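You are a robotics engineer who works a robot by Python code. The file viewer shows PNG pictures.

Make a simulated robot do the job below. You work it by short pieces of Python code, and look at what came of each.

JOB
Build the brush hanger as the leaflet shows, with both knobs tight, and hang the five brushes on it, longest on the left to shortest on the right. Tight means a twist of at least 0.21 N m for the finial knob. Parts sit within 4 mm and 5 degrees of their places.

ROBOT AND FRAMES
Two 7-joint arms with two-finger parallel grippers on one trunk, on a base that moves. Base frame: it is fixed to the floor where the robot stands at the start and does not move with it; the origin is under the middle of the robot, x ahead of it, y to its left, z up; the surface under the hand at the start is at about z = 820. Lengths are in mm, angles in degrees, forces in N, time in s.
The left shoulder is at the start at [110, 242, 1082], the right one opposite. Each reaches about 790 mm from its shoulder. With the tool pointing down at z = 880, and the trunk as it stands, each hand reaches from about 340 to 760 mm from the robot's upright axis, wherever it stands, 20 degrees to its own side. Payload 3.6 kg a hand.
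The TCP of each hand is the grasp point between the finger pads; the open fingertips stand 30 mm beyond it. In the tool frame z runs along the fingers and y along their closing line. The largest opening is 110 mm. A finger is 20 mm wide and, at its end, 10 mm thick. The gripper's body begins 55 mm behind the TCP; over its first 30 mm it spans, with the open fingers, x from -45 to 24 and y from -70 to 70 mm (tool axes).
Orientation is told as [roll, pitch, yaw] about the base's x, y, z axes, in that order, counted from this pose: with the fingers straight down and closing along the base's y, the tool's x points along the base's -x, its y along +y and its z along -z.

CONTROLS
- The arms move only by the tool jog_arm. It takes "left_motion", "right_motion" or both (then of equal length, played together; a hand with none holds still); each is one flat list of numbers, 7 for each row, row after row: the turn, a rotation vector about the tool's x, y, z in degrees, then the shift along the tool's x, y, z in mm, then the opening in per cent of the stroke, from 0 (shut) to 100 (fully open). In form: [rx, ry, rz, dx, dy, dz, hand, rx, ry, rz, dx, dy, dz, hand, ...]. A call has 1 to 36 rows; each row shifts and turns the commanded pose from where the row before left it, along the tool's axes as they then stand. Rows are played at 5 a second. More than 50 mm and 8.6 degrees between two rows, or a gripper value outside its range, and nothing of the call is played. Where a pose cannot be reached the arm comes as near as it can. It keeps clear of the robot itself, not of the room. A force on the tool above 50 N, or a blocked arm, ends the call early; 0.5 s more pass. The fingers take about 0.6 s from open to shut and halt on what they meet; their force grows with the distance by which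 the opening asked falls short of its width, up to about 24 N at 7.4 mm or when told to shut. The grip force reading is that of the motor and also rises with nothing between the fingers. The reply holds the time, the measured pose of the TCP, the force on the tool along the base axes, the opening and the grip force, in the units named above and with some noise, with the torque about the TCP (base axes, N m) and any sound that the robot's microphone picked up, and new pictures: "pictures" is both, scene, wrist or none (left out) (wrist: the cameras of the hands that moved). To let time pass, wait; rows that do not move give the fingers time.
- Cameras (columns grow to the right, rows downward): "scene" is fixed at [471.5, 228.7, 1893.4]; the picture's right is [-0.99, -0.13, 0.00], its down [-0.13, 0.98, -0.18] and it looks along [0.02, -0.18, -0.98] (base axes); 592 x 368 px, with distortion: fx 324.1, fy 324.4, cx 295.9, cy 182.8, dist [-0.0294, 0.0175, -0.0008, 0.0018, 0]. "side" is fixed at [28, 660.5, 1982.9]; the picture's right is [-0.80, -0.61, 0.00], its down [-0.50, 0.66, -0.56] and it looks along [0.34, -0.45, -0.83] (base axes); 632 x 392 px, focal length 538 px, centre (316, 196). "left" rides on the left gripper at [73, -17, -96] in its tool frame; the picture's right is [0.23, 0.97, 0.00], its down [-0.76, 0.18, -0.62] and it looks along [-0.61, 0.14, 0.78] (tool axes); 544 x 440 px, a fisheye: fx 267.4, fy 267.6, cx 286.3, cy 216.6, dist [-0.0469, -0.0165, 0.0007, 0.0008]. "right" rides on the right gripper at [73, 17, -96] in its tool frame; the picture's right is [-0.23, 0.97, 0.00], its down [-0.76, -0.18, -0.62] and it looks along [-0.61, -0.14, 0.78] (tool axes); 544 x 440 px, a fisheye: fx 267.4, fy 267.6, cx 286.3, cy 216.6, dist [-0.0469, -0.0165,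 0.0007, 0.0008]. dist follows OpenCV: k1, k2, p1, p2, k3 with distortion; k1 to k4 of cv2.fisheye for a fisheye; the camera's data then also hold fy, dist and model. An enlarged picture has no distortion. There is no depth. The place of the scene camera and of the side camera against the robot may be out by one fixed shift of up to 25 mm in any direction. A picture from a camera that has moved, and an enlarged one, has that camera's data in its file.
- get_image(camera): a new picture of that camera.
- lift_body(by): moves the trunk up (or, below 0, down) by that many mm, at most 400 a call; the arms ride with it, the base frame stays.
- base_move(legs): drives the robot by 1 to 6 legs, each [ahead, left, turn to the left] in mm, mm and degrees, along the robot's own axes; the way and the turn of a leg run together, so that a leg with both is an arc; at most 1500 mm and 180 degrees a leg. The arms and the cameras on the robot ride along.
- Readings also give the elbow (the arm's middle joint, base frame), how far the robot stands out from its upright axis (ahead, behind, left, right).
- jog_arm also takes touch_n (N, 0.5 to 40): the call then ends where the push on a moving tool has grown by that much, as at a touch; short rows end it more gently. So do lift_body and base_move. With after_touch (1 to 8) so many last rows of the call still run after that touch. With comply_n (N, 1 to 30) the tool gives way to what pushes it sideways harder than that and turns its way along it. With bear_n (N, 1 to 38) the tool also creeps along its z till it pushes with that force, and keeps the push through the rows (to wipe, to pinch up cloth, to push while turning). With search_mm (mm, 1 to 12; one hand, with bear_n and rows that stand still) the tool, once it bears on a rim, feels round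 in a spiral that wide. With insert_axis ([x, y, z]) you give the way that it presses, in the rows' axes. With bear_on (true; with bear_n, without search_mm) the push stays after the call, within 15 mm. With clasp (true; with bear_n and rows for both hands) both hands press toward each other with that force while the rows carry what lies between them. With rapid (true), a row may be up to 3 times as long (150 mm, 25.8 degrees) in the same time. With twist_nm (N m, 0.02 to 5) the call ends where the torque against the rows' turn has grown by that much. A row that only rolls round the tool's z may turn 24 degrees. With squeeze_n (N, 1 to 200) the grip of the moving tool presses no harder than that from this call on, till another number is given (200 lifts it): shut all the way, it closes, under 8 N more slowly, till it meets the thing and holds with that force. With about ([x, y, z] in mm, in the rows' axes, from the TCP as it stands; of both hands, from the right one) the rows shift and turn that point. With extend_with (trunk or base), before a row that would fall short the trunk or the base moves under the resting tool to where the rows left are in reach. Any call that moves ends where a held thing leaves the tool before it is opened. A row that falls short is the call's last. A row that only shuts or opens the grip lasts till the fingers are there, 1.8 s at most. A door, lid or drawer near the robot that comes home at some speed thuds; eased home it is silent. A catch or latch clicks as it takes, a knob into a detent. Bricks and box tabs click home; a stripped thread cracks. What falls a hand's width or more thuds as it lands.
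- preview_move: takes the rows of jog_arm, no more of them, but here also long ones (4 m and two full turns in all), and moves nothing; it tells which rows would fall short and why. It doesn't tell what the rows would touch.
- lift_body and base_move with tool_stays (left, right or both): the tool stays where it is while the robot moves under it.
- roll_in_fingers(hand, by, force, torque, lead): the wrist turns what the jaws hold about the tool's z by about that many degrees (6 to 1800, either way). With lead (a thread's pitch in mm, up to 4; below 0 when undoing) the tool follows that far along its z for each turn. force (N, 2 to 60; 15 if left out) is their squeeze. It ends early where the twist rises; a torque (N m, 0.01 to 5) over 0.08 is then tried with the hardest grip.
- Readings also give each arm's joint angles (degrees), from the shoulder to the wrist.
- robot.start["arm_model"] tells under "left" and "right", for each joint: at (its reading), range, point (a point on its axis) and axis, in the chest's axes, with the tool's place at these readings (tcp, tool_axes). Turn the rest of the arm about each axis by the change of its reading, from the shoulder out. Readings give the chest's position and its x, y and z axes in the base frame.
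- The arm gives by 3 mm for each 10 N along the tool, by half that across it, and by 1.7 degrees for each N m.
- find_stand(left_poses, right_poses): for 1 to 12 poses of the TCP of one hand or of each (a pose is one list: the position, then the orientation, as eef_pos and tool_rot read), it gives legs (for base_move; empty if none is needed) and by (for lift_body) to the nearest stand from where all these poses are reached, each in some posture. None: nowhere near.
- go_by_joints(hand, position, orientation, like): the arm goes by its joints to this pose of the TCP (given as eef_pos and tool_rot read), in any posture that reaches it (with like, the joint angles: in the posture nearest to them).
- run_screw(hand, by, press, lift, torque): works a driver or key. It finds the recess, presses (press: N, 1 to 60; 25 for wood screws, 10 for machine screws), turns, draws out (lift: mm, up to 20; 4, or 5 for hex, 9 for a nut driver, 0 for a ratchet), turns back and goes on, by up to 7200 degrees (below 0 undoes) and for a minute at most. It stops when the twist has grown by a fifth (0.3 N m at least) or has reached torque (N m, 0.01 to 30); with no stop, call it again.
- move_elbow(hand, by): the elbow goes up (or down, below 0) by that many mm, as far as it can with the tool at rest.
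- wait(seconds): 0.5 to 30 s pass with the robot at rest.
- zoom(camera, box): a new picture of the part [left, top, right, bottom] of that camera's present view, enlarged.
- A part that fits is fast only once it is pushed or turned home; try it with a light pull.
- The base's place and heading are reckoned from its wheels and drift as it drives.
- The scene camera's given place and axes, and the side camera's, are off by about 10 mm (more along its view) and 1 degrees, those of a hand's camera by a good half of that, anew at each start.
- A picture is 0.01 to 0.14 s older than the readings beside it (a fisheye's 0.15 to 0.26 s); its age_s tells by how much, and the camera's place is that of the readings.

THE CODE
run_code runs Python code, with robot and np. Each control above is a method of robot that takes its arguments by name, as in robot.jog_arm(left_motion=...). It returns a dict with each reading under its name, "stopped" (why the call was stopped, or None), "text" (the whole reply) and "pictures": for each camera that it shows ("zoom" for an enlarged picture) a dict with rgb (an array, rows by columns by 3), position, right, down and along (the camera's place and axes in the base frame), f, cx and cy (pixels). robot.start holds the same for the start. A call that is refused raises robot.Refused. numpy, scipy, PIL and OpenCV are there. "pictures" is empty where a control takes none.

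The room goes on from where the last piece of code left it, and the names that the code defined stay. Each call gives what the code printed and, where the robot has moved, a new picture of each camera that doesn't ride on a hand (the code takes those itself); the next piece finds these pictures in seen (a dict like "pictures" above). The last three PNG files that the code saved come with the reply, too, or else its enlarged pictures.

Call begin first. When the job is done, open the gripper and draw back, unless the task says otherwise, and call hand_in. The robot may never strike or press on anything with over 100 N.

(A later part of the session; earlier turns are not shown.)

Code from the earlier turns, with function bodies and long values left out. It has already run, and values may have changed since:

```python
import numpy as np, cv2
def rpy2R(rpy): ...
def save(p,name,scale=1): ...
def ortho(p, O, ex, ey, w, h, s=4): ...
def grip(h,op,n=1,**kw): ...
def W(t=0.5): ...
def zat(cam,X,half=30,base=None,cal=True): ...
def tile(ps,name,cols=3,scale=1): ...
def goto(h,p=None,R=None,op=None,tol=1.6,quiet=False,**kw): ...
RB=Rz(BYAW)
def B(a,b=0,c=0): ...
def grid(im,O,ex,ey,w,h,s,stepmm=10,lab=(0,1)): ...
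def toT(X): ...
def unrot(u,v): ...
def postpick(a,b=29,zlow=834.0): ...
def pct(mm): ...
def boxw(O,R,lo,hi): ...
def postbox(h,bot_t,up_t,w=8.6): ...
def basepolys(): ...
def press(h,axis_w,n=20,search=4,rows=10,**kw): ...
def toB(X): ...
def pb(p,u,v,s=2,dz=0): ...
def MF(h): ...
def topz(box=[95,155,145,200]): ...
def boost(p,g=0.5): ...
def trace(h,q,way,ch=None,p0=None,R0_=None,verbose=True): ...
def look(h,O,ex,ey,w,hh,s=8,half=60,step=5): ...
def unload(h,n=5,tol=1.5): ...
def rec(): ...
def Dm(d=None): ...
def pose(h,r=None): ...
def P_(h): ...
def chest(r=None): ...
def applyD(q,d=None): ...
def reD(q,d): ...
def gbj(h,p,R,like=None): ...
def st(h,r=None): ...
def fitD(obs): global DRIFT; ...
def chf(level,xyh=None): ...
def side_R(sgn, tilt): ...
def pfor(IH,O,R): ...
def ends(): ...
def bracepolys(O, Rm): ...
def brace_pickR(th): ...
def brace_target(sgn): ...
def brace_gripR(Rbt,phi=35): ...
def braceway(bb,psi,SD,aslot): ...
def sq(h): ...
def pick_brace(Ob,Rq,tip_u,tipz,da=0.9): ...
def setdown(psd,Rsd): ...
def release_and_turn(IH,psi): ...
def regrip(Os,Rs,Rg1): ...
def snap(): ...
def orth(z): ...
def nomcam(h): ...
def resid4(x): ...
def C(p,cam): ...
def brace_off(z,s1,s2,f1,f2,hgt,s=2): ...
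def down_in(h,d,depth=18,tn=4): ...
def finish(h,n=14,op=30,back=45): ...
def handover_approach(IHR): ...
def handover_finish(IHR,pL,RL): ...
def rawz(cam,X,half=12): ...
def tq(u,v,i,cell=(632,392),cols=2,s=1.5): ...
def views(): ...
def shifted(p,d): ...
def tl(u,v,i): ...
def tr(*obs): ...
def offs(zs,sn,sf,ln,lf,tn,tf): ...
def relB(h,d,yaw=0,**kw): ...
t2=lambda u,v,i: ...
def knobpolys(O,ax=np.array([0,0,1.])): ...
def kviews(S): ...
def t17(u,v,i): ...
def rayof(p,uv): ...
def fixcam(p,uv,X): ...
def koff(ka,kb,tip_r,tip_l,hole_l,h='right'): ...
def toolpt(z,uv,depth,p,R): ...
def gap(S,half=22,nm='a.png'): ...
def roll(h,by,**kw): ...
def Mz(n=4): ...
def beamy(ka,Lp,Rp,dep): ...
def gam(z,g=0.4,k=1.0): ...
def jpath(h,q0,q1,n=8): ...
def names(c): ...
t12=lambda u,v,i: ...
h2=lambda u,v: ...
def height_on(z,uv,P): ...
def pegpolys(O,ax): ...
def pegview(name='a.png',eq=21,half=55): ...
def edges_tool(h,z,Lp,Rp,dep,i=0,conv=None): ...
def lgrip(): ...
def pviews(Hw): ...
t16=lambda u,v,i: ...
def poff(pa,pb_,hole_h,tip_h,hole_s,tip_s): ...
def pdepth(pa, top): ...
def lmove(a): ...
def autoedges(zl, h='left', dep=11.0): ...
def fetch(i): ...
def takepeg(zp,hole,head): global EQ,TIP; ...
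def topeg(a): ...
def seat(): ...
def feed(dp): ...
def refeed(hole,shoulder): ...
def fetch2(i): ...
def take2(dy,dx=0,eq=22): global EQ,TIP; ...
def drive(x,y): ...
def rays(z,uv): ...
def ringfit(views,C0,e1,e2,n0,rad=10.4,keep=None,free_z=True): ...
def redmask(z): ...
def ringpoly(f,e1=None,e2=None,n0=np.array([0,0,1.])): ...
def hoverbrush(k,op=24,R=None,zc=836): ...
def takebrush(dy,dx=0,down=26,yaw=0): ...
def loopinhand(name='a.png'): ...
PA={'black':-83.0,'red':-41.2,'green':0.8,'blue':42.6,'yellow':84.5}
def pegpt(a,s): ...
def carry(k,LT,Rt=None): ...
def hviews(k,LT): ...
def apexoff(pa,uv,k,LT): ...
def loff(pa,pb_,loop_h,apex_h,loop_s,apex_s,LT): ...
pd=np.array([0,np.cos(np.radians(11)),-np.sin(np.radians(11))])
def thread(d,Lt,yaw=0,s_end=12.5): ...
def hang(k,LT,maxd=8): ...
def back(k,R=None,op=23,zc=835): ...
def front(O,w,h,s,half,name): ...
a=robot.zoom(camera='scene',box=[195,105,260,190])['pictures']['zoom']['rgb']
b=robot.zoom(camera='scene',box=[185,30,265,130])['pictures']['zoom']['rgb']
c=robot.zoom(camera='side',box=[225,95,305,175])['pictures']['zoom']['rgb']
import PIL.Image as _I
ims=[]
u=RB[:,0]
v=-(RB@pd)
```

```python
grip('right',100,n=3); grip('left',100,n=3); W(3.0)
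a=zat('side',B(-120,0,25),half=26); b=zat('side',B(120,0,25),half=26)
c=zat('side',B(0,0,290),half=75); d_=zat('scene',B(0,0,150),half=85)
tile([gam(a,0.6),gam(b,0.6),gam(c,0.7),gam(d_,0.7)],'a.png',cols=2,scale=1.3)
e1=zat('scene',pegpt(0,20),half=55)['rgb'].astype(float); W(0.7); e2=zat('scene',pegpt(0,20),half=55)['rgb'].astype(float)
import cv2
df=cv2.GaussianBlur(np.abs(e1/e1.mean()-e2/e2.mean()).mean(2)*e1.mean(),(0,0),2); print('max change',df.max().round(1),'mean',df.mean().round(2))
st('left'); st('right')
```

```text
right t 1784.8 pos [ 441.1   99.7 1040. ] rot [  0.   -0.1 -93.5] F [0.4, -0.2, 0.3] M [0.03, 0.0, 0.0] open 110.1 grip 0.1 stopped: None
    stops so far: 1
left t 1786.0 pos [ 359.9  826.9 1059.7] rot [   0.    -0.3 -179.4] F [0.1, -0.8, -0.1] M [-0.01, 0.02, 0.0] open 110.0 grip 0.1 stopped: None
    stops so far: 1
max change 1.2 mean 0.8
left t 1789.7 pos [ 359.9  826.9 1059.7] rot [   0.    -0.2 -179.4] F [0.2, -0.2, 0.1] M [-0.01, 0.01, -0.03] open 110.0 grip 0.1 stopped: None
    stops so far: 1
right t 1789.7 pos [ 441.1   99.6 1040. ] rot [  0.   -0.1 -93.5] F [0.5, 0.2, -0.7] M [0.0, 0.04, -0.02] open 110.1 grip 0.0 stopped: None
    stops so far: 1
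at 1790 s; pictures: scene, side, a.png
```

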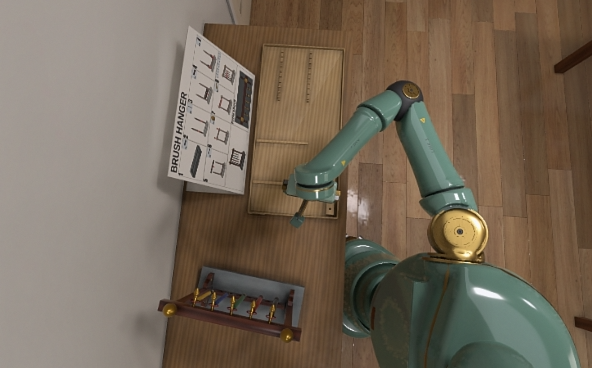

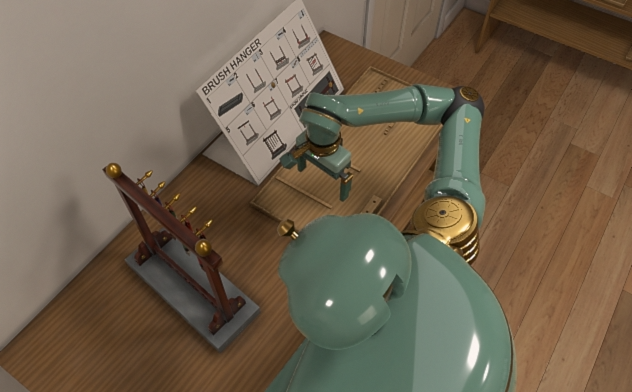

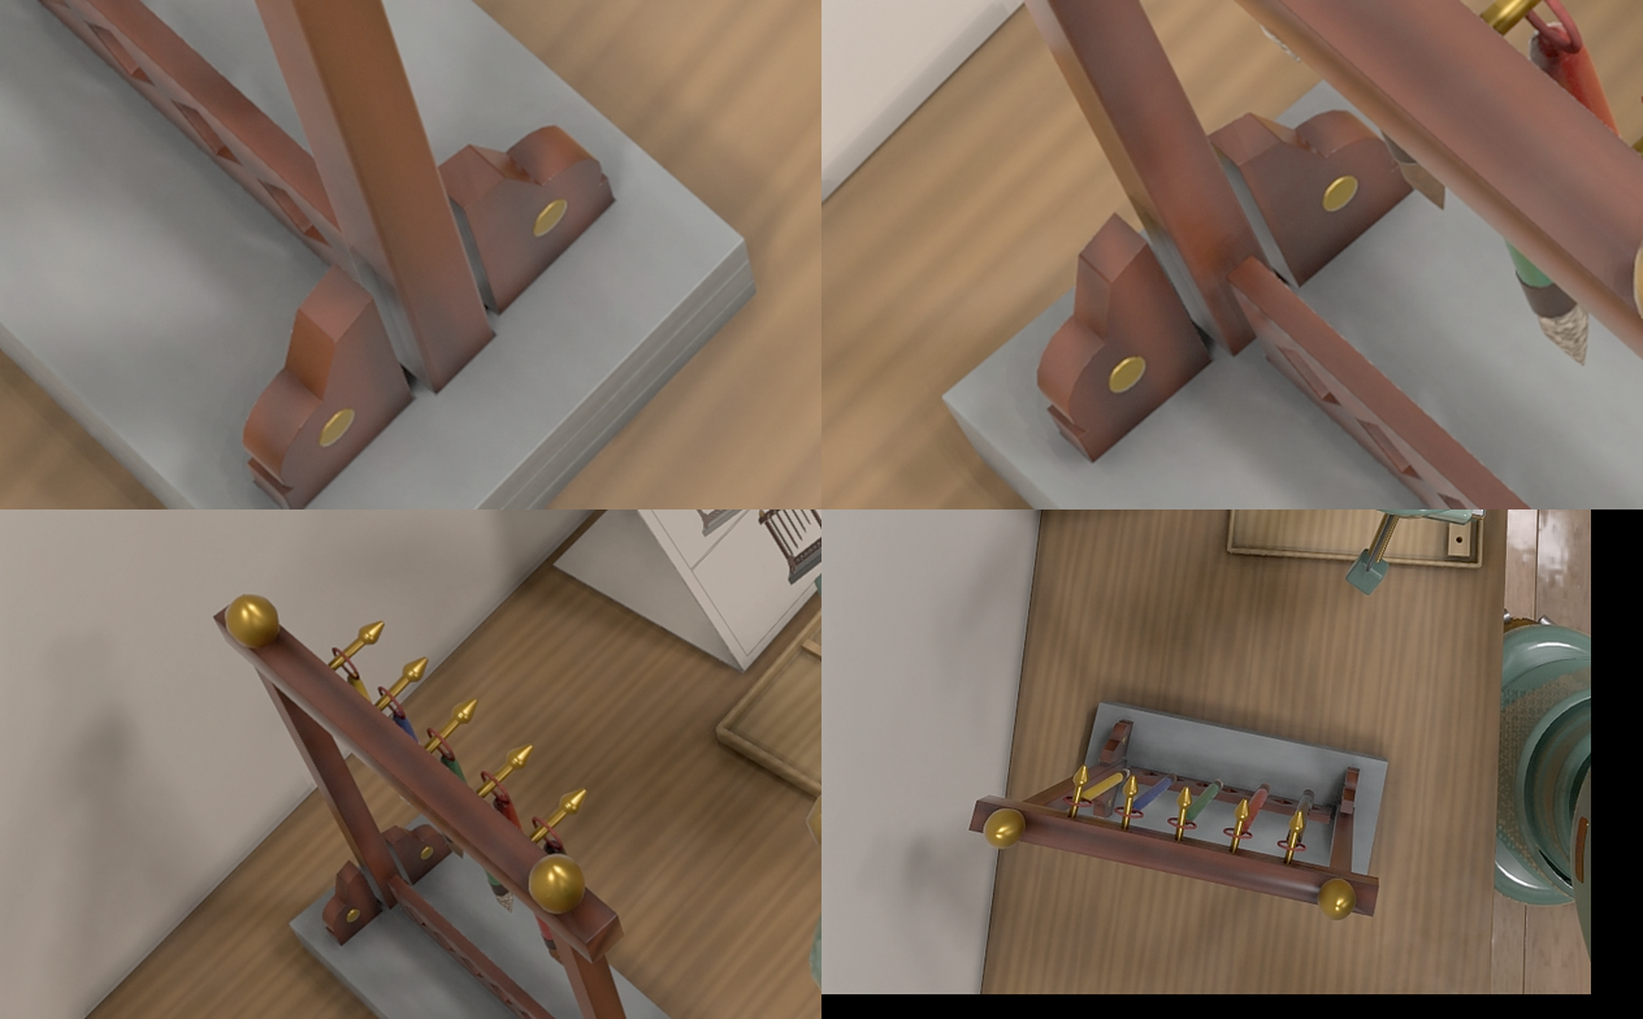

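```python
ims=[]
for c,hh in ((0,150),(301,150)):
    O=B(0,0,c)
    z=zat('scene',O,half=80 if c else 62)
    g=grid(ortho(z,O,RB[:,0],-RB[:,1],360,hh,s=5),O,RB[:,0],-RB[:,1],360,hh,5,stepmm=10)
    ims.append((255*(g/255.)**0.65).astype(np.uint8))
save(np.vstack(ims),'a.png')
```

```text
at 1790 s; pictures: a.png
```

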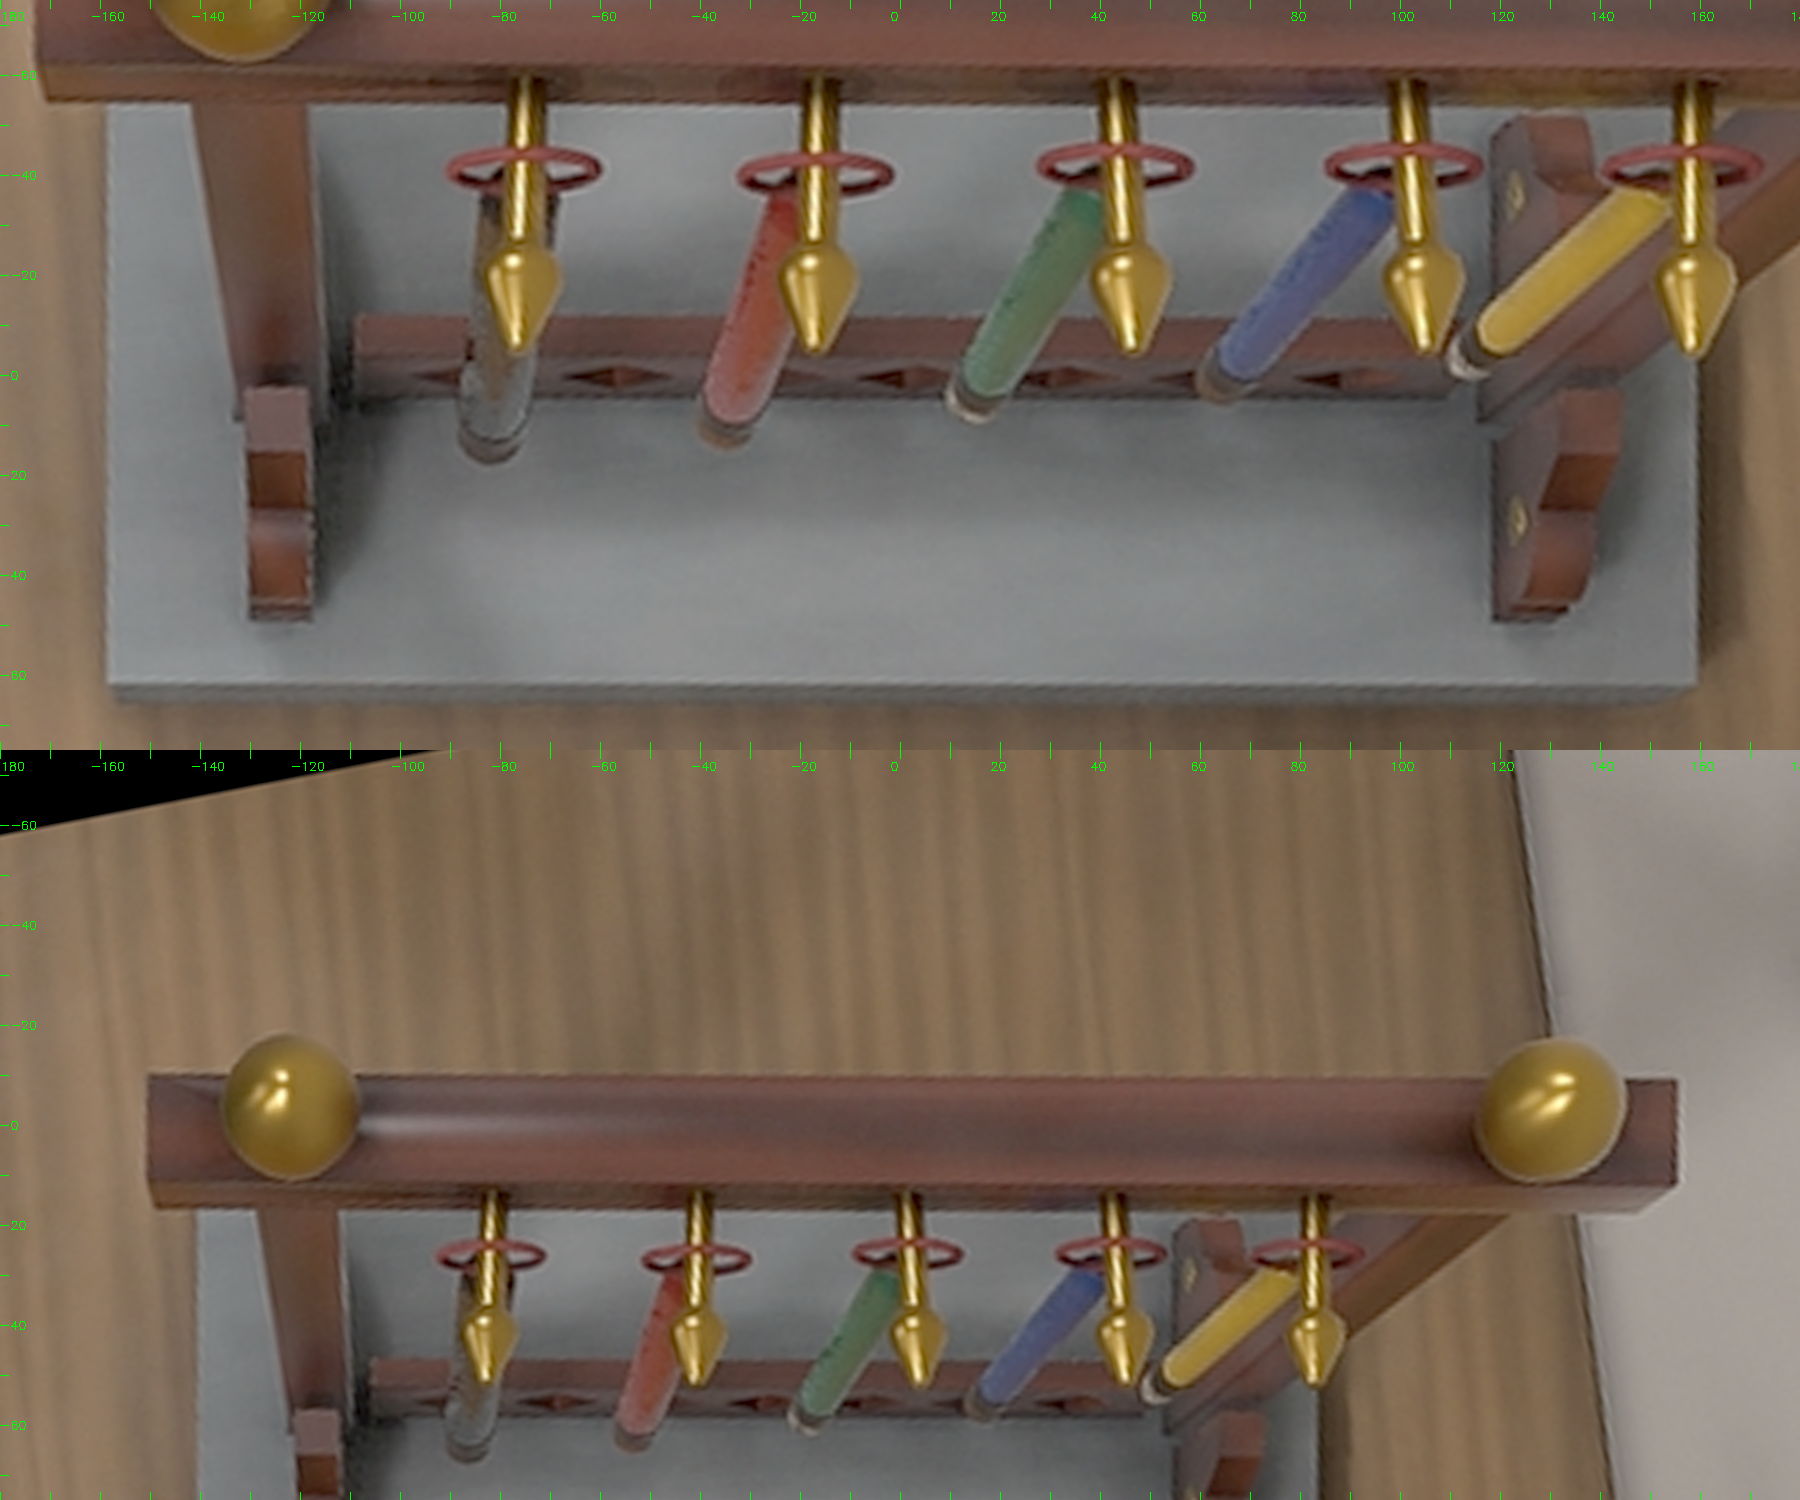

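Request:
hand_in()

```text
Handed in.
```

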